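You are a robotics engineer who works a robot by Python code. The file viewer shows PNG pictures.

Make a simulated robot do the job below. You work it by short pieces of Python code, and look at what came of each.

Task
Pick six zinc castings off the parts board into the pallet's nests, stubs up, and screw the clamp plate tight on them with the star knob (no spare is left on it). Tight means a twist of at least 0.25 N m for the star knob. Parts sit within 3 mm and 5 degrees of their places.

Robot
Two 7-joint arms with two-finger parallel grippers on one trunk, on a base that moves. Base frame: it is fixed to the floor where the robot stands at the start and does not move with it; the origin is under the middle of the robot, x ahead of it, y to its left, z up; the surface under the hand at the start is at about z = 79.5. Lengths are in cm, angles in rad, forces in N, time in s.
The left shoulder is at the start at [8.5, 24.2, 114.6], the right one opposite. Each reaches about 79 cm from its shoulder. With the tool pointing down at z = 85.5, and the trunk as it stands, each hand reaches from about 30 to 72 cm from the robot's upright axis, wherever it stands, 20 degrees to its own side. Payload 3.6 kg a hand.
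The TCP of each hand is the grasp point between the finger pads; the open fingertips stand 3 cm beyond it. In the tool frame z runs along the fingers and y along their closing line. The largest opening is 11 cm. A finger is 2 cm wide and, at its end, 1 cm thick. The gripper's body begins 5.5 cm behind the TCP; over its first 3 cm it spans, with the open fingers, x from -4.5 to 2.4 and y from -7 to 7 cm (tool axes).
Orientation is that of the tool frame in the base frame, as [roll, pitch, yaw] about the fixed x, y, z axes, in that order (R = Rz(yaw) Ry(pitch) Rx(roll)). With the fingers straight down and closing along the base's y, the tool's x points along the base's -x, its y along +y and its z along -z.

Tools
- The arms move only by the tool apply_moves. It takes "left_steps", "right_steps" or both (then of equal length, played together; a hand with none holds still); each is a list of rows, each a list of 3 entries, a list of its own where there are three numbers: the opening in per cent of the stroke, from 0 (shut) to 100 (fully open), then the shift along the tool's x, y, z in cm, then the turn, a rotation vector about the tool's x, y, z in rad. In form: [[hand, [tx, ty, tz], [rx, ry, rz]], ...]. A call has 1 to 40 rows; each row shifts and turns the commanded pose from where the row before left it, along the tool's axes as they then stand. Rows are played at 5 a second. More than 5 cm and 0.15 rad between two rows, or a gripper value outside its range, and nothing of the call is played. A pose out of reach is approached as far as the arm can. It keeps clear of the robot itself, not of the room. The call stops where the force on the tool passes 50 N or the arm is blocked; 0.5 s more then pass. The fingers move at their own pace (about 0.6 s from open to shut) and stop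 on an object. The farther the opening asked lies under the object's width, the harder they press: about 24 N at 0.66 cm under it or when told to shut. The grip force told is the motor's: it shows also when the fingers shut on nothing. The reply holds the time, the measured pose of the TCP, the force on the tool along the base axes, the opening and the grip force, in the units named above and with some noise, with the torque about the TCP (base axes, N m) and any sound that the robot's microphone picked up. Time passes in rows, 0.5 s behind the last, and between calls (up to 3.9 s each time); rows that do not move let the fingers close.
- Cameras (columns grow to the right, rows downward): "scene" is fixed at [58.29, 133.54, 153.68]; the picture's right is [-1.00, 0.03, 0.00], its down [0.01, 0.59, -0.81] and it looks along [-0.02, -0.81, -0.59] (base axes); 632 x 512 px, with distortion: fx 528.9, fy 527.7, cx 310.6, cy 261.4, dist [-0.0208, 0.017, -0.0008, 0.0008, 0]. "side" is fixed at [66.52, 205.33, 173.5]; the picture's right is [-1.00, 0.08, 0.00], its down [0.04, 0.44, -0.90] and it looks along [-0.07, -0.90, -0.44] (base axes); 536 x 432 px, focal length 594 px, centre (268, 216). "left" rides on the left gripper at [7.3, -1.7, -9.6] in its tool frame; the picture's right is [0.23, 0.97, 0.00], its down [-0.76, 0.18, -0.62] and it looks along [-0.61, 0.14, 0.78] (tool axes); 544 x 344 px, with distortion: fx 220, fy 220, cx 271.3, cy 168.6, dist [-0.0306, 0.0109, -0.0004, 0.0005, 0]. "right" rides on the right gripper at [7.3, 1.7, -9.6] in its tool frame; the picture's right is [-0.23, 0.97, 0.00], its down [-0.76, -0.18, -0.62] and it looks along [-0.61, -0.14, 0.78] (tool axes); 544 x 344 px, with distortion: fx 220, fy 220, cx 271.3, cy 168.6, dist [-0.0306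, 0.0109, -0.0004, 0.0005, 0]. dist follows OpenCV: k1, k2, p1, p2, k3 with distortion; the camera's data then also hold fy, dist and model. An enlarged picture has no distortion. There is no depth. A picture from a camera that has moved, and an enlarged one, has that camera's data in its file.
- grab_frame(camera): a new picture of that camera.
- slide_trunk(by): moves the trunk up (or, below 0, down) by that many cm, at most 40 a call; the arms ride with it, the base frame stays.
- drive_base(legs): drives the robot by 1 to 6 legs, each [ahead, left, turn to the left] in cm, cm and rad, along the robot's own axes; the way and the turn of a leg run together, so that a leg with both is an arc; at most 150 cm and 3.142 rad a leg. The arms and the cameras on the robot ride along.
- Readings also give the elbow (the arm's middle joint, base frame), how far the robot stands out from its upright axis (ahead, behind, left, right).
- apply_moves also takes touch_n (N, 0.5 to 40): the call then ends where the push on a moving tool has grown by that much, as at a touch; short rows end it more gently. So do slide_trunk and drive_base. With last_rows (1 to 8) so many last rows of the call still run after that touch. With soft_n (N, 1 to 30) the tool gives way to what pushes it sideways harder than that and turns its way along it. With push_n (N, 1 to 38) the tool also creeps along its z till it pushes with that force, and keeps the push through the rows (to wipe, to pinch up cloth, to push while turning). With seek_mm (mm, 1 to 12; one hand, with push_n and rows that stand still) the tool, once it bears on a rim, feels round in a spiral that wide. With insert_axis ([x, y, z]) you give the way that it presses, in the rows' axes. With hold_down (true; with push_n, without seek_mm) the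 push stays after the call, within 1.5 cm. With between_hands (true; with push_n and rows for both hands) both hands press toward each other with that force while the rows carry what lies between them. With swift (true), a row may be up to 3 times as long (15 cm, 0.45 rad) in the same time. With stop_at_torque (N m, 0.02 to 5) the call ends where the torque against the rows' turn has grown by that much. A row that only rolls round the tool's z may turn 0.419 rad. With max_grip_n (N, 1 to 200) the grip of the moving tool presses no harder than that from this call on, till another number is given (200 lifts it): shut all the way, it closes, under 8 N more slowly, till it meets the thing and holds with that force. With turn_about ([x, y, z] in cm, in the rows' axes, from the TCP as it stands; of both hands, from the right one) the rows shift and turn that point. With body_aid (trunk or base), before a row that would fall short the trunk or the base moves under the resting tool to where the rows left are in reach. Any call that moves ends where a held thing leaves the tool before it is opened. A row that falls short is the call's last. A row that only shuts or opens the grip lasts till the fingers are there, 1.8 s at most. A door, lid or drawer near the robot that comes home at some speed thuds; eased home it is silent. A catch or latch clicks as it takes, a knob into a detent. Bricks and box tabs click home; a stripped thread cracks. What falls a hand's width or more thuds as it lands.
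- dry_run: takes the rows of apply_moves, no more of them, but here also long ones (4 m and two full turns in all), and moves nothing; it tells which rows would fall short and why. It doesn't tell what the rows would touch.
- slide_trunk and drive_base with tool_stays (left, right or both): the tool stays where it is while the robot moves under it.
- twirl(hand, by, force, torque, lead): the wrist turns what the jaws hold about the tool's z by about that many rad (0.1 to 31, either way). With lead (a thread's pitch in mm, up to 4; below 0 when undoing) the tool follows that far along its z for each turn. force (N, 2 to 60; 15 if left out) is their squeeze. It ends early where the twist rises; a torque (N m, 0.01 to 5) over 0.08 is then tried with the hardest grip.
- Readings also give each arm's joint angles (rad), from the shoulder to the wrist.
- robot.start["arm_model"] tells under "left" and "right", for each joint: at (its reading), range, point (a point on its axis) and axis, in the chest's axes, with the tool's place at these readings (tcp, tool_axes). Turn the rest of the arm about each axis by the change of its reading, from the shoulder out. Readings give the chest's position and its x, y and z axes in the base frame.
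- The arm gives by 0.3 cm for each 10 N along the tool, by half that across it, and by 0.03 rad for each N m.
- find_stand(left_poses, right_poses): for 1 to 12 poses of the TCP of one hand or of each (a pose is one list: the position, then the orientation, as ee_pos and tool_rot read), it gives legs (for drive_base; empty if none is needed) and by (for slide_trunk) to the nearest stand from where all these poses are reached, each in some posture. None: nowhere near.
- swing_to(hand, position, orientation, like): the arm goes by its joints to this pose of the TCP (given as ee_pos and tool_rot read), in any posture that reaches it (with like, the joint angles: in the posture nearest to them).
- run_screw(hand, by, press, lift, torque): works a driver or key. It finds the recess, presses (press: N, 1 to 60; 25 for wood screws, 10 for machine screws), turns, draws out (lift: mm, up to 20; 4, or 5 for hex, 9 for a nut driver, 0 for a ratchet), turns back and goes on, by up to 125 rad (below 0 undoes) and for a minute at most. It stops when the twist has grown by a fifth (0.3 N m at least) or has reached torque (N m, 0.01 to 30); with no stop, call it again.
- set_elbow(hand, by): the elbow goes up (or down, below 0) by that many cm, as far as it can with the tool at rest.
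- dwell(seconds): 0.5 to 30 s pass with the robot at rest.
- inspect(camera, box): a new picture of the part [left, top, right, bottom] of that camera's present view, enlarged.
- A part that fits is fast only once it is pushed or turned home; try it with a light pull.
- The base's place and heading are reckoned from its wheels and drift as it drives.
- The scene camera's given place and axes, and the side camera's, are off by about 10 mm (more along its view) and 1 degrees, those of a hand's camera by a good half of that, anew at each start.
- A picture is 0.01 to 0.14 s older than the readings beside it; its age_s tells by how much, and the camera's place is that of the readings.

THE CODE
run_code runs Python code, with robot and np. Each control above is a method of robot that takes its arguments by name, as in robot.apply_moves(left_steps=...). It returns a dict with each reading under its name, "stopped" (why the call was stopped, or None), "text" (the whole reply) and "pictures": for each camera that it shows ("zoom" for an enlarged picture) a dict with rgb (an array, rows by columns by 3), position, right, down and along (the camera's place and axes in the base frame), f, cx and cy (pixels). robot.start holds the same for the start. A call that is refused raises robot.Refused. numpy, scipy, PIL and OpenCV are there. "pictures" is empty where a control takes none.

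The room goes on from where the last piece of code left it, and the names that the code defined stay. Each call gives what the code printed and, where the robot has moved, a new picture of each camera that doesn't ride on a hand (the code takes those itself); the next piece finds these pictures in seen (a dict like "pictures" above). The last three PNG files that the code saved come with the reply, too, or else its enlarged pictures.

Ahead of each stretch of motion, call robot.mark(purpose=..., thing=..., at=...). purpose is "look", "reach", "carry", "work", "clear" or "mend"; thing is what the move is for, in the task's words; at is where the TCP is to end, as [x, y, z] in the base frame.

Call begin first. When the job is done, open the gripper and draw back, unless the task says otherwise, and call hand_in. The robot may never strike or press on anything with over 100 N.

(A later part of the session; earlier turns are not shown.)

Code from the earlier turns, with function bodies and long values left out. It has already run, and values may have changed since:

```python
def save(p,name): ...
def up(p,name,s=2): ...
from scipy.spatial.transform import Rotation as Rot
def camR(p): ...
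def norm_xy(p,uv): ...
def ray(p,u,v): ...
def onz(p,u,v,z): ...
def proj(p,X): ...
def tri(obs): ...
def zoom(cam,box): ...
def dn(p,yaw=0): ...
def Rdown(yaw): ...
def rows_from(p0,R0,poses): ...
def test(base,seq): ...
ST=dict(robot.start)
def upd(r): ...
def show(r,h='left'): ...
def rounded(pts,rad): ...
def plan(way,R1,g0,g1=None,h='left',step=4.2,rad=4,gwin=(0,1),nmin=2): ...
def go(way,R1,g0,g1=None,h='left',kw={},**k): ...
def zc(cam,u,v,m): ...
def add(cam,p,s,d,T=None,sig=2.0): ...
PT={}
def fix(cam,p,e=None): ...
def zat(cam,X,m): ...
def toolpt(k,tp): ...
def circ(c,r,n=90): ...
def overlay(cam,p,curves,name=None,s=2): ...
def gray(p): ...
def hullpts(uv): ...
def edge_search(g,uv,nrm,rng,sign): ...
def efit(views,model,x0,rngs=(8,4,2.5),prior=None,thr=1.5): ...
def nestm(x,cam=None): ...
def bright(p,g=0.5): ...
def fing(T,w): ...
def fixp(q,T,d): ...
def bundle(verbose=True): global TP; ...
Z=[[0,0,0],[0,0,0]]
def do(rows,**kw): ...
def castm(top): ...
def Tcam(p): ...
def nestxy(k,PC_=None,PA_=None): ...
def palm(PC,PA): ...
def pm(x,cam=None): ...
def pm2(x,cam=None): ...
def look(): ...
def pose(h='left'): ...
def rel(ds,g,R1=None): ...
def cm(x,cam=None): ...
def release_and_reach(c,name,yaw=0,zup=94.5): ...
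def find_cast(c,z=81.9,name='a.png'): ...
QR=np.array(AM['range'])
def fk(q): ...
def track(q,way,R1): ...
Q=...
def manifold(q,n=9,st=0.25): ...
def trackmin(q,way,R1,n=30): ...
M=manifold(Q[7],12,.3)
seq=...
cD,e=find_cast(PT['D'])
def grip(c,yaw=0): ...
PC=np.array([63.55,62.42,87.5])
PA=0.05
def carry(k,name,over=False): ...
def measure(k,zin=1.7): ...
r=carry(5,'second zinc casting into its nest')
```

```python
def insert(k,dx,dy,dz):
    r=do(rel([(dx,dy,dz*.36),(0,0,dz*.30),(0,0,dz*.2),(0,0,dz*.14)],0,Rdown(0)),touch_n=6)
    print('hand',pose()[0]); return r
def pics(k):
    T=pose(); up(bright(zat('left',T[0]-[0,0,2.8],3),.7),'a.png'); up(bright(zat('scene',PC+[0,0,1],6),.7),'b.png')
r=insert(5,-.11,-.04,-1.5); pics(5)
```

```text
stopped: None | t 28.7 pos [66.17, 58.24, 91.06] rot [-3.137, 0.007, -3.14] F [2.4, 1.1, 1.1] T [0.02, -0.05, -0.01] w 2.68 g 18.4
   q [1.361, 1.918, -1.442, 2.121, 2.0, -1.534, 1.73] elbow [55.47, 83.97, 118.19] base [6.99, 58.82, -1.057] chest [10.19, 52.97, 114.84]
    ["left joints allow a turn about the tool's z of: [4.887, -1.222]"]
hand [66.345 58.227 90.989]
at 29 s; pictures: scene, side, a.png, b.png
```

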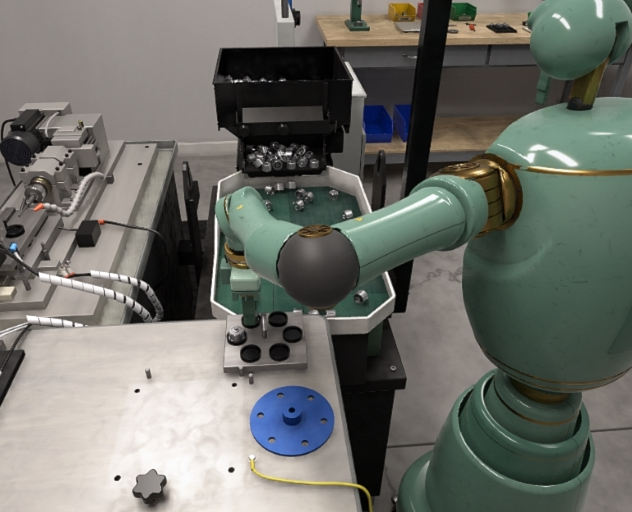

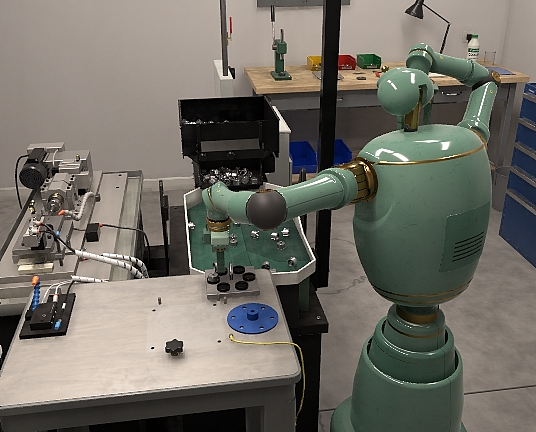

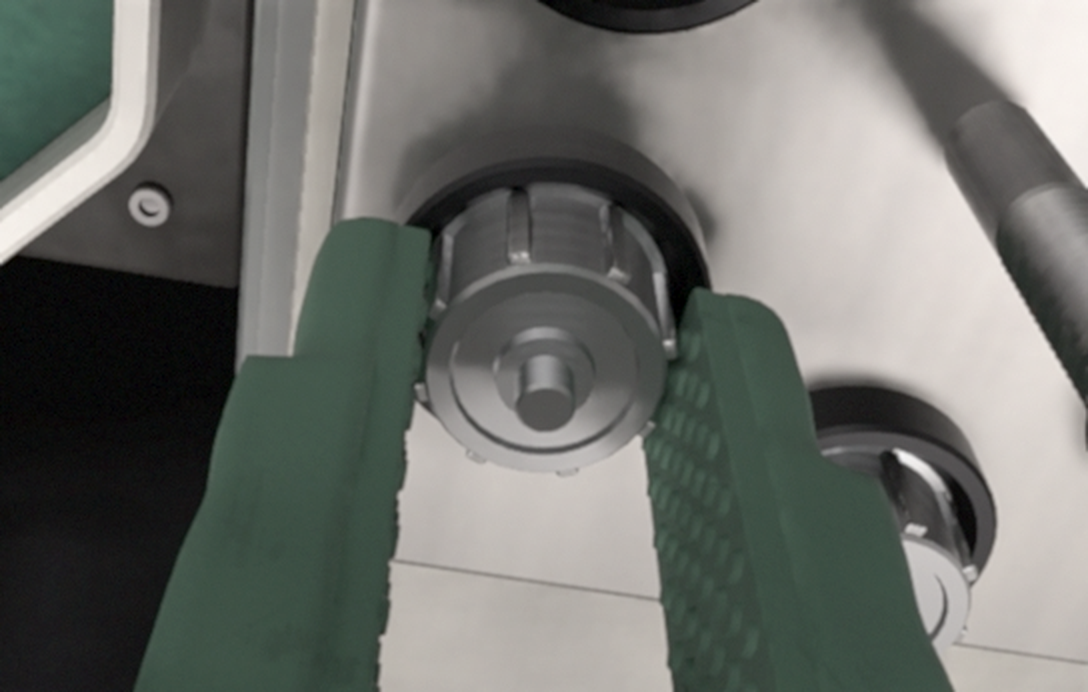

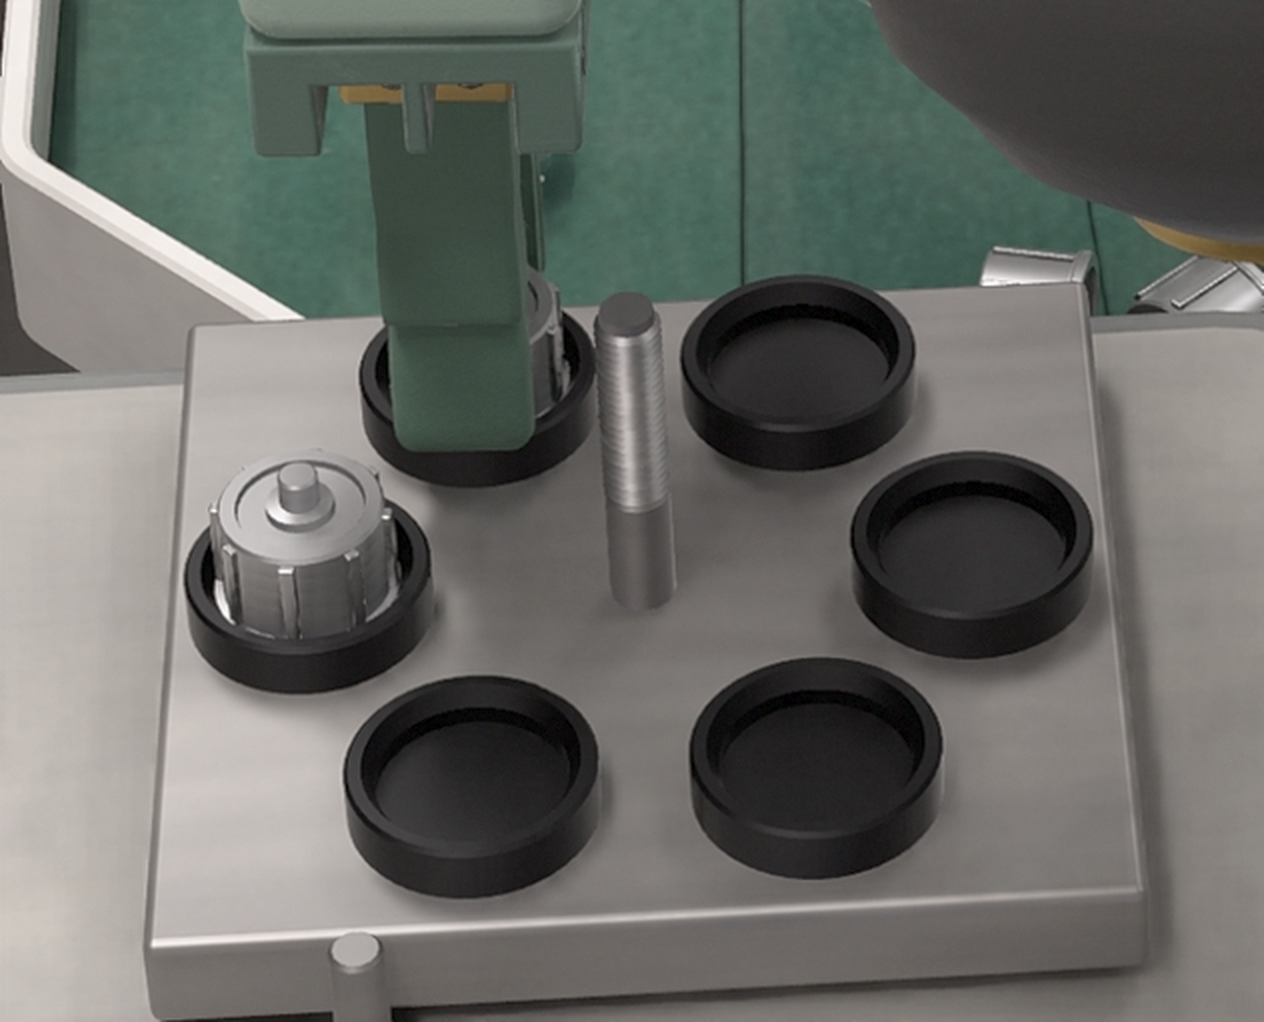

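```python
print(trackmin(ST['left_joint angles'],[pose()[0]+[0,0,3],PT['C2']+[0,0,7],PT['C2']+[0,0,1.5]],Rdown(-1.0))[1:])
r=release_and_reach(PT['C2'],'third zinc casting',yaw=-1.0)
cC,e=find_cast(PT['C2'])
up(bright(zat('scene',PC,6),.7),'b.png'); up(look(),'c.png')
```

```text
(array([ 61.797,  57.515, 105.727]), np.float64(105.7270336799264), np.float64(0.38861826450433634))
stopped: None | t 29.4 pos [66.1, 58.21, 90.95] rot [3.138, 0.003, 3.138] F [0.0, -0.2, 0.0] T [0.01, -0.02, 0.0] w 4.38 g 0.1
   q [1.358, 1.913, -1.438, 2.119, 2.007, -1.543, 1.73] elbow [55.37, 83.68, 117.96] base [6.99, 58.81, -1.057] chest [10.15, 52.97, 114.84]
    ["left joints allow a turn about the tool's z of: [4.887, -1.222]"]
stopped: None | t 32.1 pos [61.69, 28.69, 85.72] rot [-3.139, 0.001, 2.144] F [0.1, 0.3, -0.4] T [-0.01, -0.02, -0.03] w 4.38 g 0.0
   q [1.33, 0.941, -1.276, 1.593, 1.904, -1.84, 1.271] elbow [62.02, 57.68, 106.82] base [6.99, 58.81, -1.057] chest [10.13, 52.87, 114.93]
    ["left joints allow a turn about the tool's z of: [4.363, -1.745]"]
casting at [61.685 28.587 81.9  ] fit 0.46 106 hand [61.775 28.733 85.694]
at 32 s; pictures: scene, side, a.png, b.png, c.png
```

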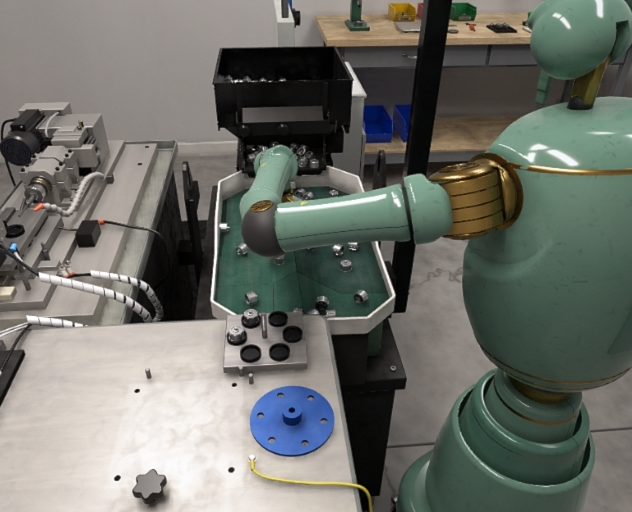

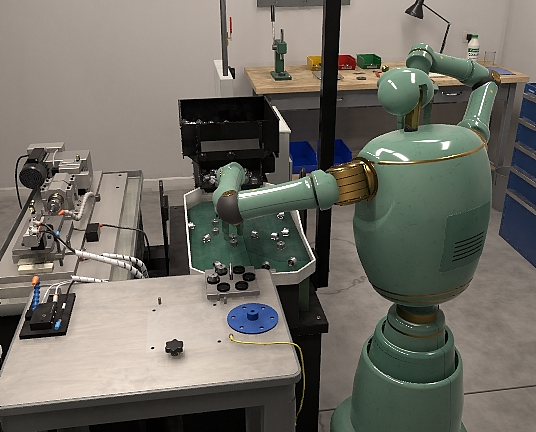

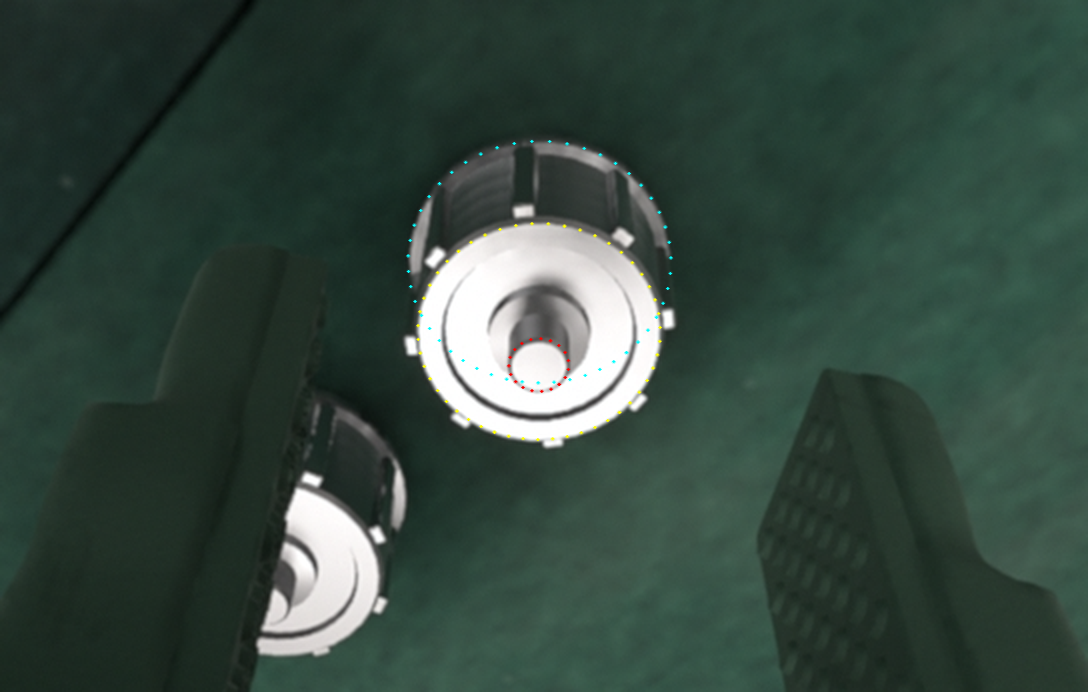

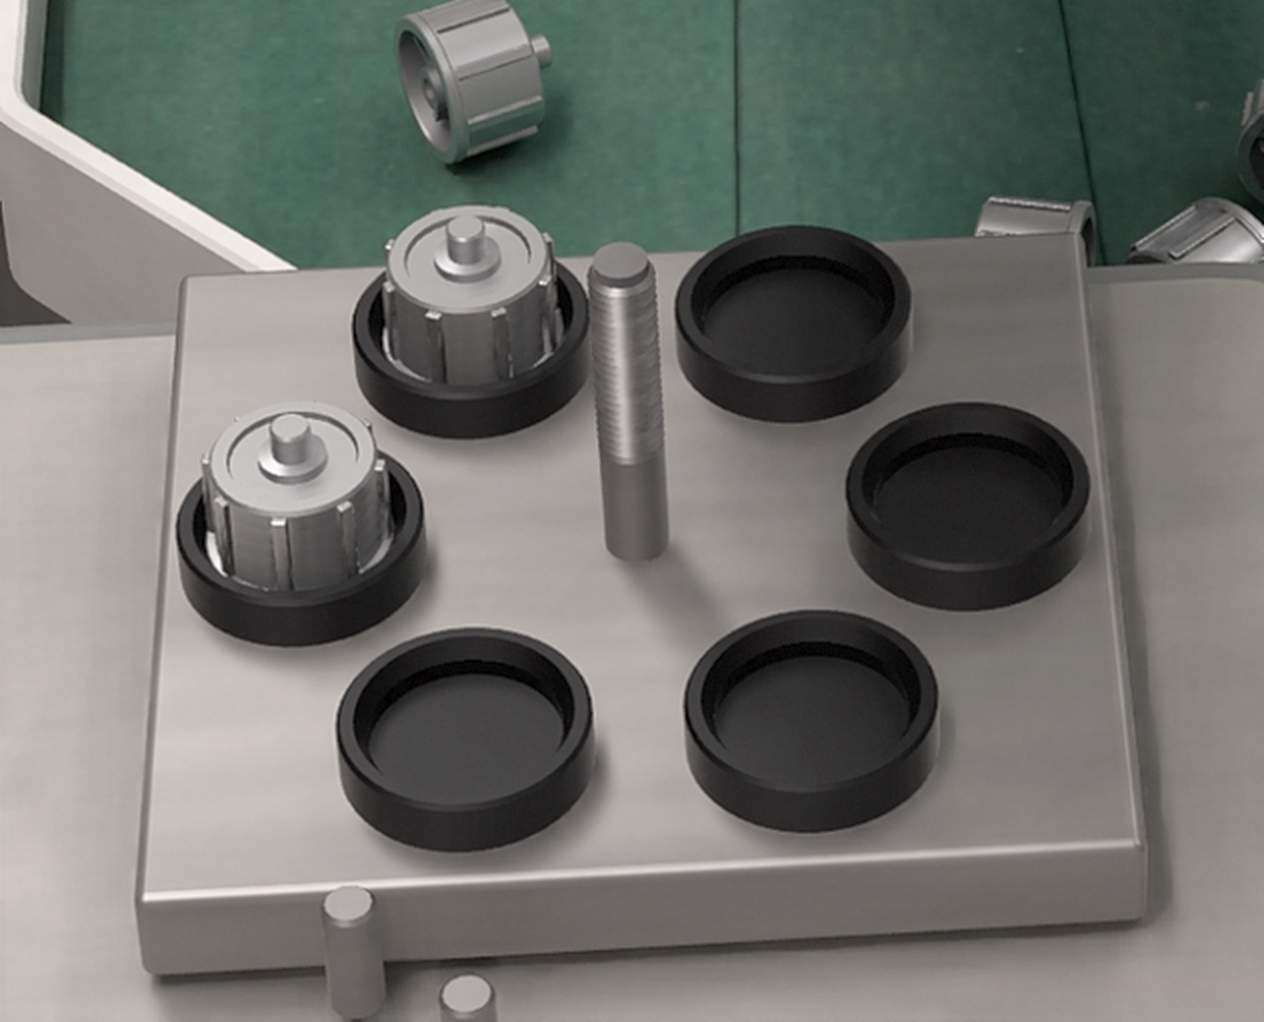

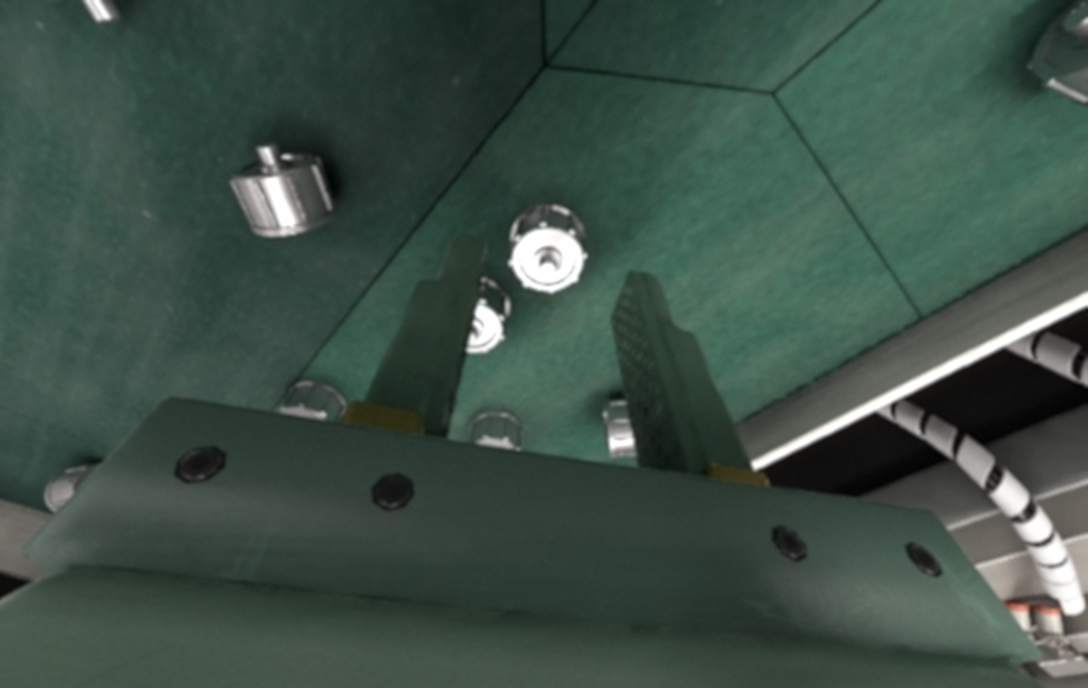

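```python
r=grip(cC,-1.0)
if 2.5<ST['left_gripper_width']<2.9:
    r=carry(1,'third zinc casting into its nest',over=True); d=measure(1,1.6)
```

```text
stopped: None | t 33.8 pos [61.61, 28.73, 83.45] rot [-3.14, 0.0, 2.138] F [0.8, 0.0, -0.6] T [-0.04, -0.01, 0.0] w 2.67 g 16.4
   q [1.286, 0.92, -1.276, 1.562, 1.852, -1.789, 1.229] elbow [61.85, 57.48, 105.93] base [6.99, 58.81, -1.057] chest [10.14, 52.86, 114.93]
    ["left joints allow a turn about the tool's z of: [4.189, -1.745]"]
elbow forecast (array([ 48.558,  89.596, 116.219]), np.float64(105.78997214925023), np.float64(0.34091797013009284))
stopped: None | t 37.3 pos [65.89, 66.6, 92.4] rot [-3.141, 0.0, -3.141] F [0.2, -0.4, 0.5] T [0.03, -0.04, -0.04] w 2.66 g 18.8
   q [1.648, 2.168, -1.637, 2.136, 2.053, -1.689, 1.546] elbow [48.87, 89.27, 116.13] base [6.99, 58.82, -1.057] chest [10.22, 52.93, 115.14]
    ["left joints allow a turn about the tool's z of: [5.061, -1.571]"]
pallet [63.662 62.525 87.494  0.049  1.825] 0.25 185 
casting [65.971 66.716 90.768] 0.3 102 in hand [-0.005 -0.008  1.637] hand [65.965 66.724 92.405] 
delta [-0.096  0.257 -1.504]
at 37 s; pictures: scene, side, a.png, b.png
```

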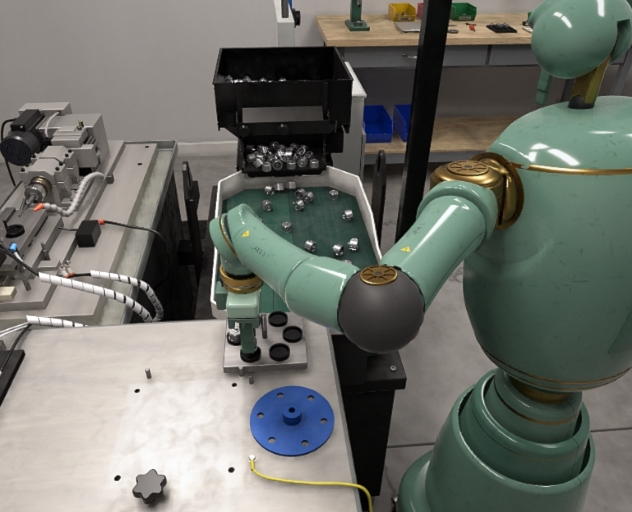

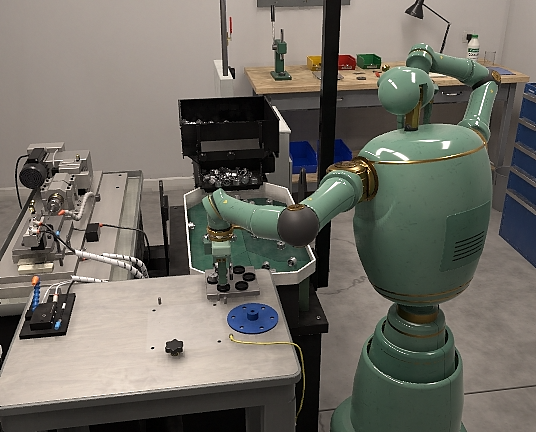

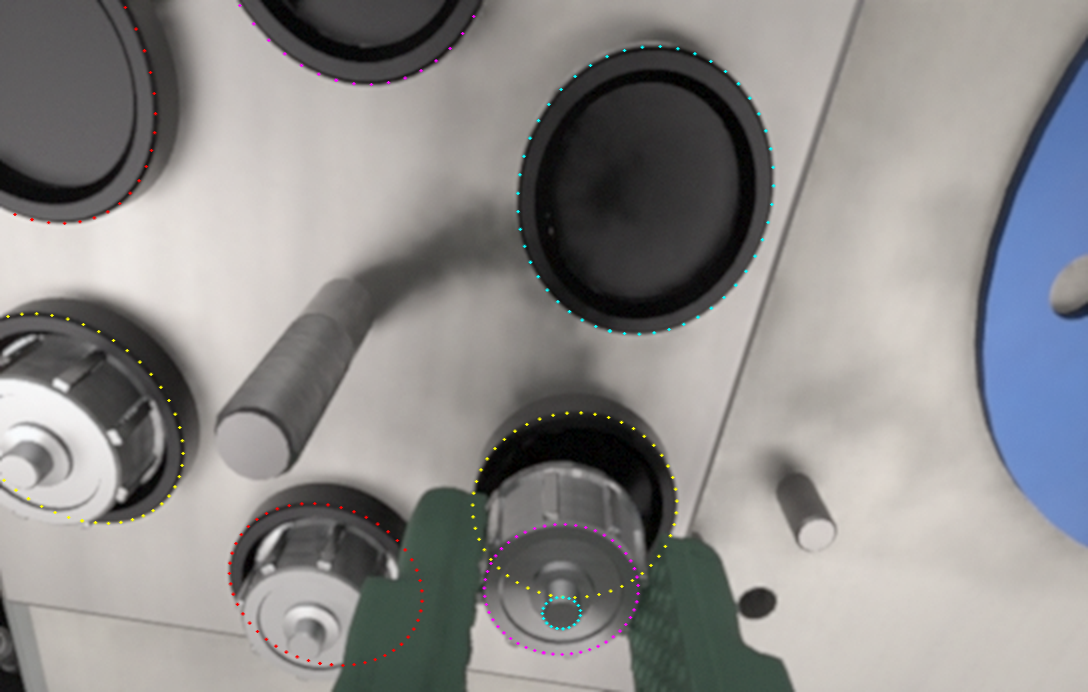

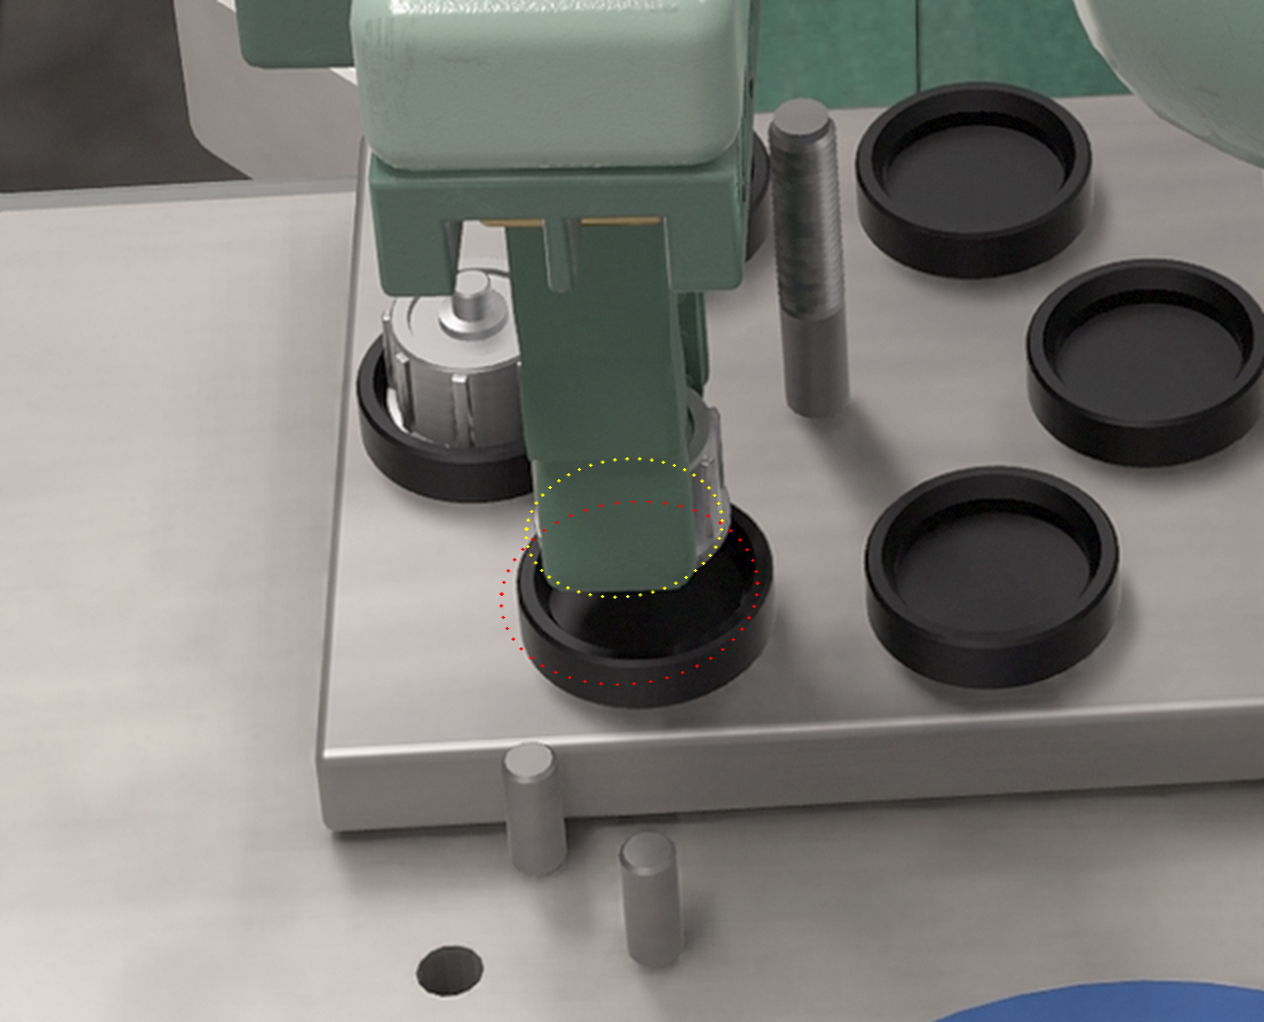

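```python
Lplate1=zc('left',430,110,2.2)
r=insert(1,-.11,.26,-1.42); pics(1)
```

```text
stopped: None | t 38.3 pos [65.76, 66.95, 91.09] rot [-3.138, 0.002, 3.14] F [2.7, -1.8, 1.6] T [-0.08, -0.09, 0.02] w 2.66 g 19.2
   q [1.656, 2.173, -1.689, 2.136, 2.002, -1.637, 1.518] elbow [48.65, 89.63, 116.16] base [6.99, 58.81, -1.057] chest [10.04, 52.9, 115.1]
    ["left joints allow a turn about the tool's z of: [5.061, -1.571]"]
hand [65.895 66.975 91.073]
at 38 s; pictures: scene, side, a.png, b.png
```

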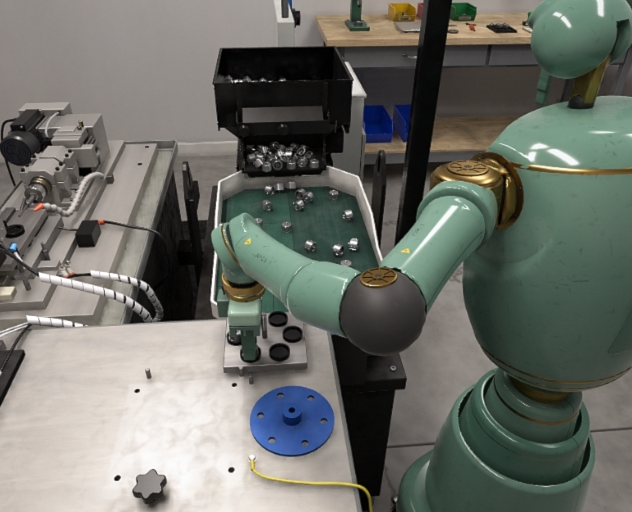

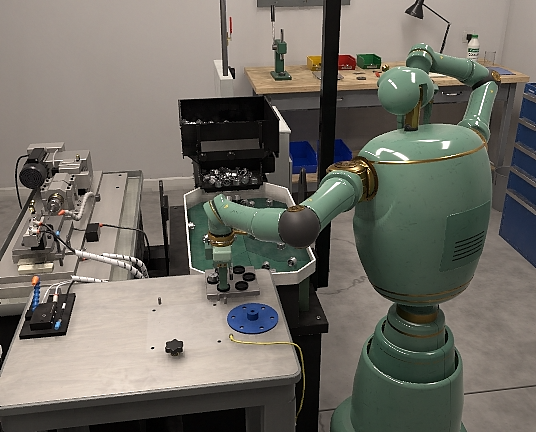

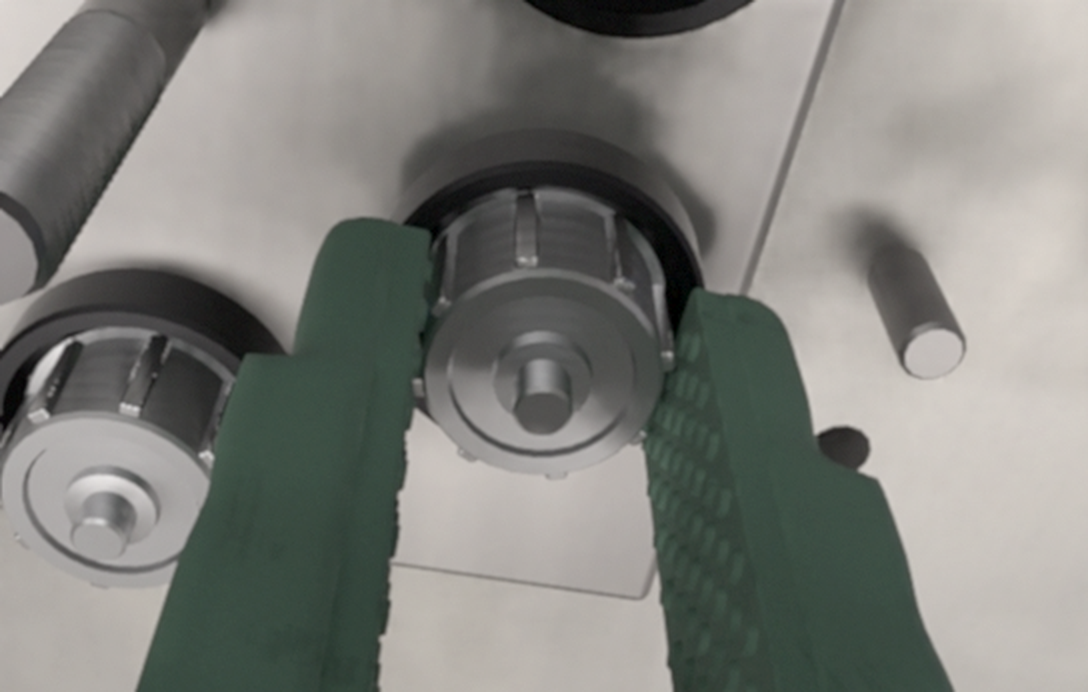

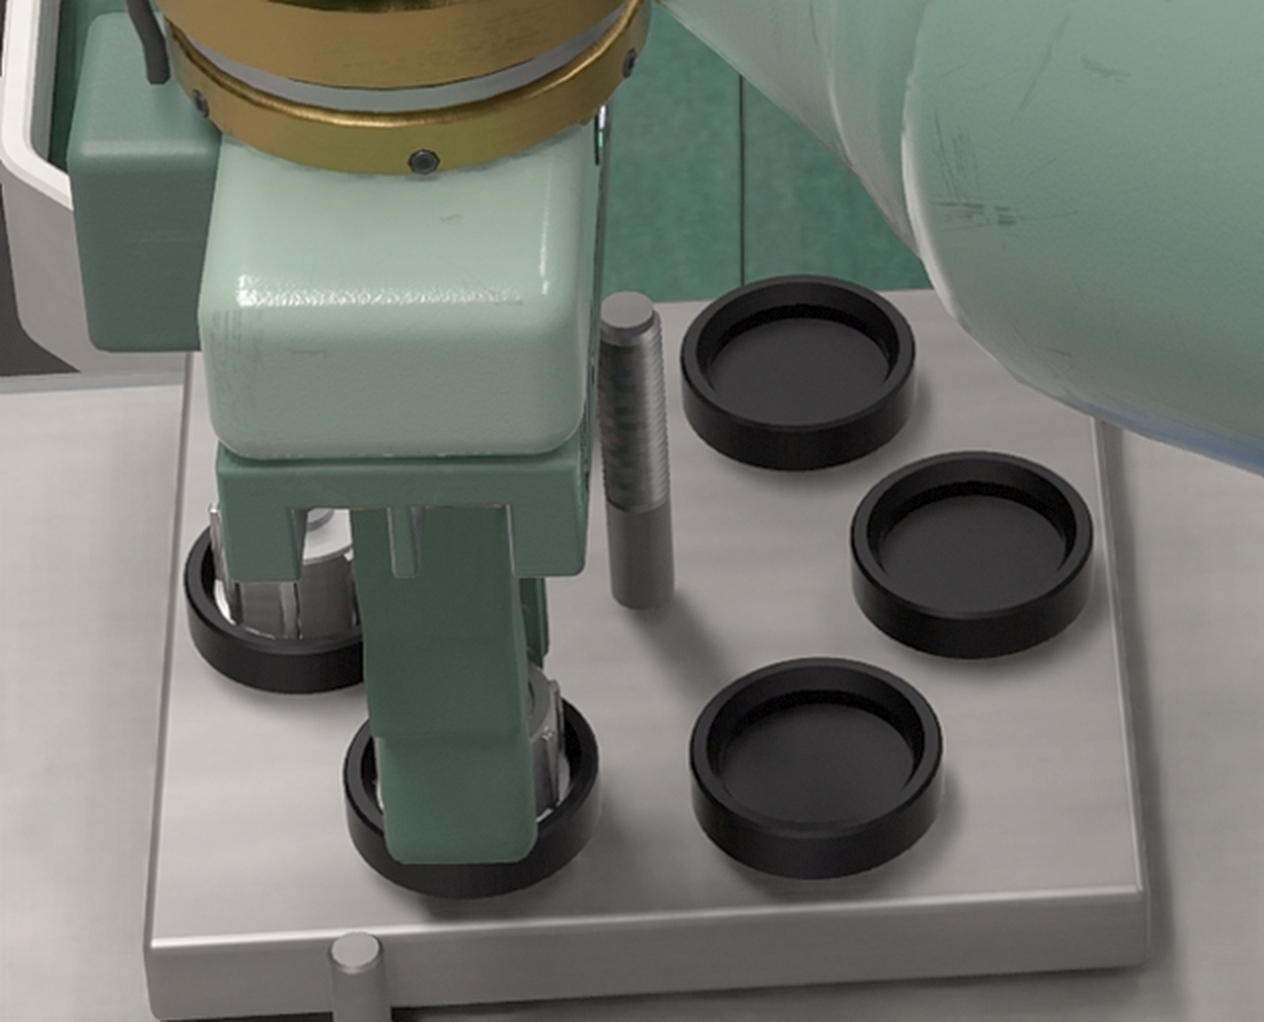

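```python
print(trackmin(ST['left_joint angles'],[pose()[0]+[0,0,6],PT['E']+[0,0,7],PT['E']+[0,0,1.5]],Rdown(0))[1:])
r=release_and_reach(PT['E'],'fourth zinc casting',zup=97.5)
cE,e=find_cast(PT['E'])
up(bright(zat('scene',PC,6),.7),'b.png')
```

```text
(array([ 60.843,  53.208, 107.05 ]), np.float64(107.04999422969026), np.float64(0.34193683697729815))
stopped: None | t 39.3 pos [65.76, 67.01, 90.9] rot [-3.139, 0.002, 3.14] F [-0.8, 0.0, 0.9] T [-0.03, 0.04, 0.01] w 4.36 g 0.0
   q [1.655, 2.173, -1.689, 2.135, 2.0, -1.635, 1.517] elbow [48.65, 89.63, 116.16] base [6.99, 58.82, -1.057] chest [10.03, 52.93, 115.1]
    ["left joints allow a turn about the tool's z of: [5.061, -1.571]"]
stopped: None | t 42.8 pos [61.38, 24.52, 85.37] rot [3.135, -0.006, -3.141] F [0.6, 0.1, -0.2] T [0.02, -0.01, -0.03] w 4.36 g 0.1
   q [1.396, 0.803, -1.333, 1.412, 1.915, -1.831, 2.227] elbow [61.11, 53.42, 107.03] base [6.99, 58.81, -1.057] chest [10.05, 52.86, 114.99]
    ["left joints allow a turn about the tool's z of: [5.236, -0.873]"]
casting at [61.307 24.258 81.9  ] fit 0.67 60 hand [61.439 24.699 85.325]
at 43 s; pictures: scene, side, a.png, b.png
```

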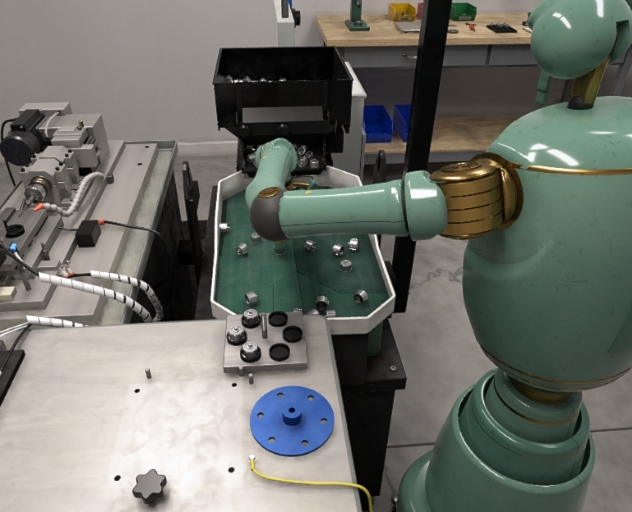

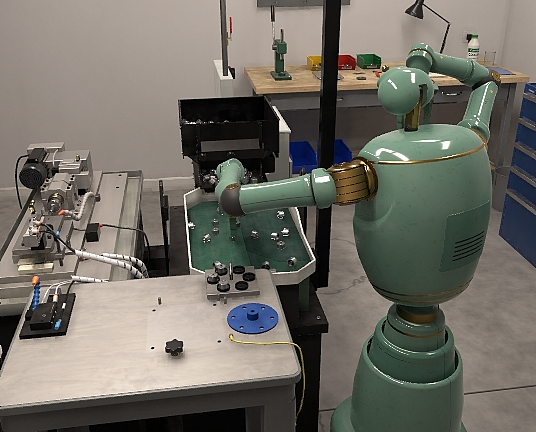

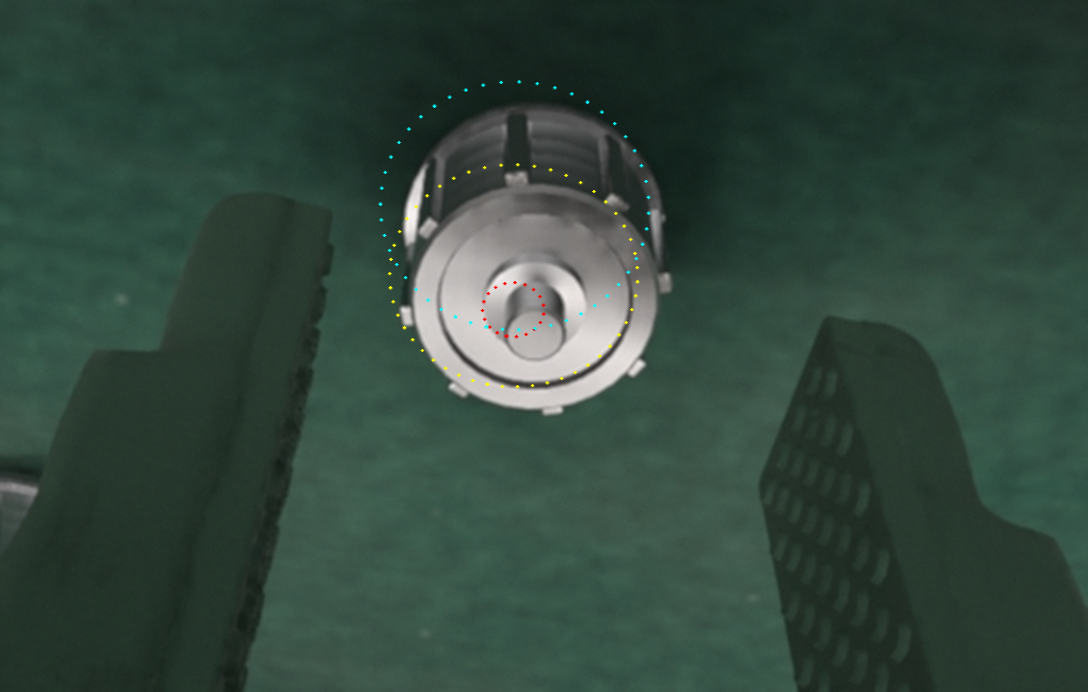

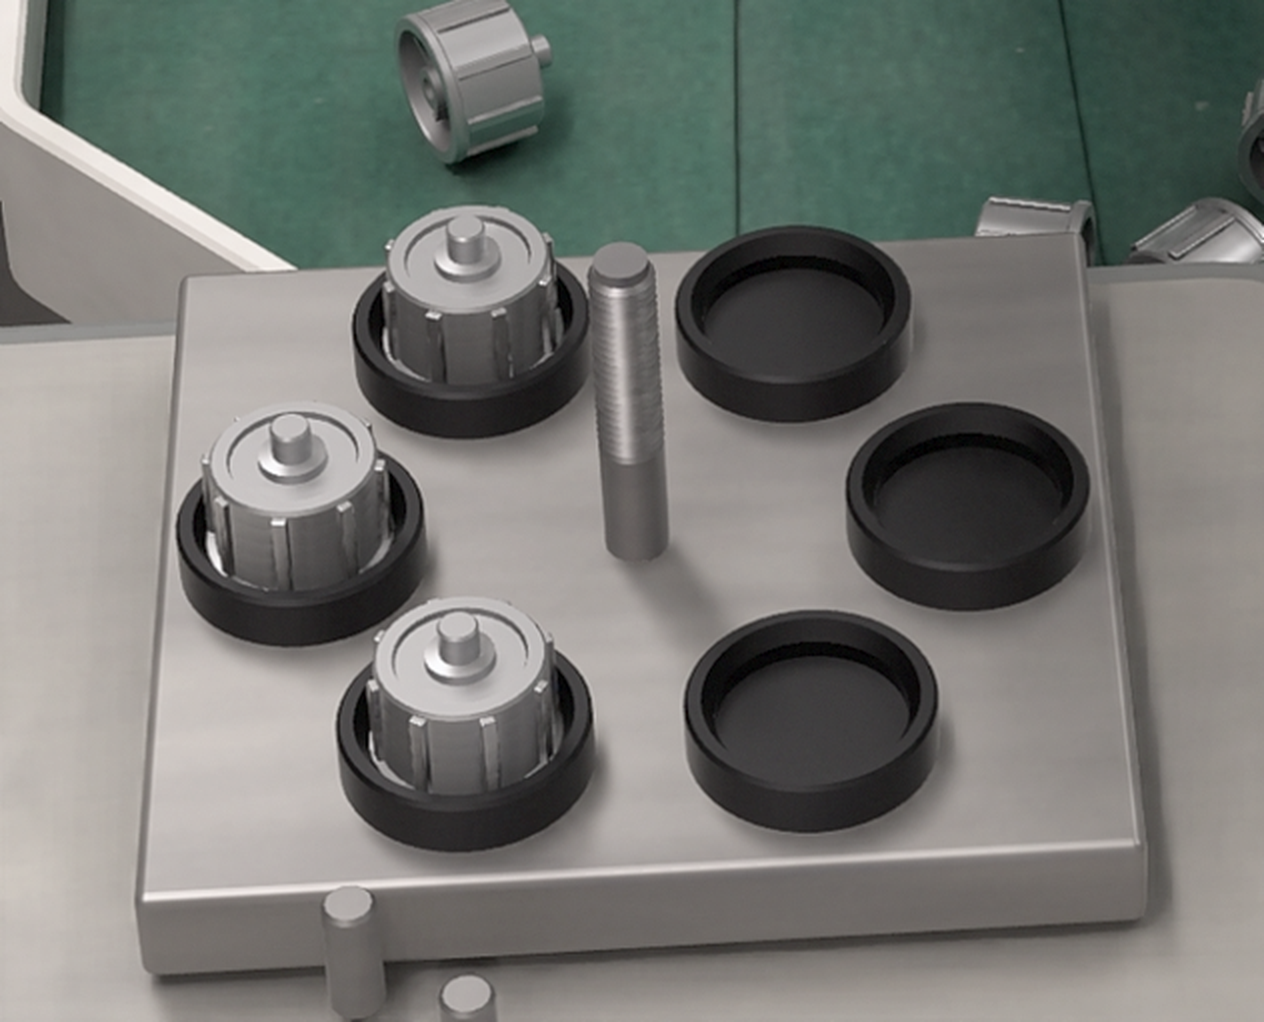

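```python
def find_cast(c,z=81.9,name='a.png'):
    p=zat('left',np.r_[c[:2],z],3.5); p['g']=gray(p); best=None
    for dx in (-.3,-.15,0,.15,.3):
        for dy in (-.3,-.15,0,.15,.3):
            x,e,n=efit([('left',p)],cm,np.r_[c[0]+dx,c[1]+dy,z,1.19,.53,.288],rngs=(7,3,2),prior=[1,1,.001,.0002,.0002,.0002])
            if best is None or n/(e+.5)>best[2]/(best[1]+.5): best=(x,e,n)
    x,e,n=best; overlay('left',p,castm(x[:3]),name); print('casting at',x[:3],'fit',round(e,2),n,'hand',Tcam(p)[0]); return x[:3],(e if n>85 else 9)
RC=[Rot.from_rotvec(0.6*(Tcam(look())[1]*Rdown(0).inv()).as_rotvec())*Rdown(0)]
def pose(h='left'): return Tcam(look())[0],RC[0]
_do=do
def do(rows,**kw):
    r=_do(rows,**kw); R=RC[0]
    for row in rows: R=R*Rot.from_rotvec(row[2])
    e=(Tcam(look())[1]*R.inv()).as_rotvec(); w=np.where(np.abs(e)>0.02,1.0,0.25); RC[0]=Rot.from_rotvec(e*w)*R
    return r
cE,e=find_cast(PT['E'],name='c.png')
if e<0.6:
    r=grip(cE)
    if 2.5<ST['left_gripper_width']<2.9:
        r=carry(4,'fourth zinc casting into its nest'); d=measure(4,1.6)
```

```text
casting at [61.516 24.524 81.9  ] fit 0.44 98 hand [61.439 24.699 85.325]
stopped: None | t 44.7 pos [61.44, 24.44, 83.46] rot [3.141, 0.001, -3.139] F [0.4, -0.3, -0.2] T [-0.01, 0.01, 0.01] w 2.66 g 18.0
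   q [1.36, 0.791, -1.333, 1.393, 1.859, -1.778, 2.199] elbow [60.7, 53.27, 105.87] base [6.99, 58.81, -1.057] chest [10.05, 52.85, 114.99]
    ["left joints allow a turn about the tool's z of: [5.236, -0.873]"]
elbow forecast (array([ 53.839,  85.32 , 117.372]), np.float64(106.07848084880817), np.float64(0.20352991600921566))
stopped: None | t 47.7 pos [61.32, 58.2, 92.15] rot [3.141, 0.0, -3.139] F [0.1, 0.3, -0.7] T [0.0, 0.03, 0.03] w 2.66 g 18.9
   q [1.454, 1.967, -1.491, 2.307, 2.002, -1.609, 1.894] elbow [53.82, 85.3, 117.76] base [6.99, 58.81, -1.057] chest [10.02, 53.07, 115.16]
    ["left joints allow a turn about the tool's z of: [5.061, -1.222]"]
pallet [63.576 62.586 87.511  0.05   1.825] 0.26 184 
casting [61.345 58.223 90.679] 0.41 102 in hand [-0.105 -0.013  1.617] hand [61.237 58.235 92.296] 
delta [-0.12  -0.087 -1.398]
at 48 s; pictures: scene, side, c.png, a.png, b.png
```

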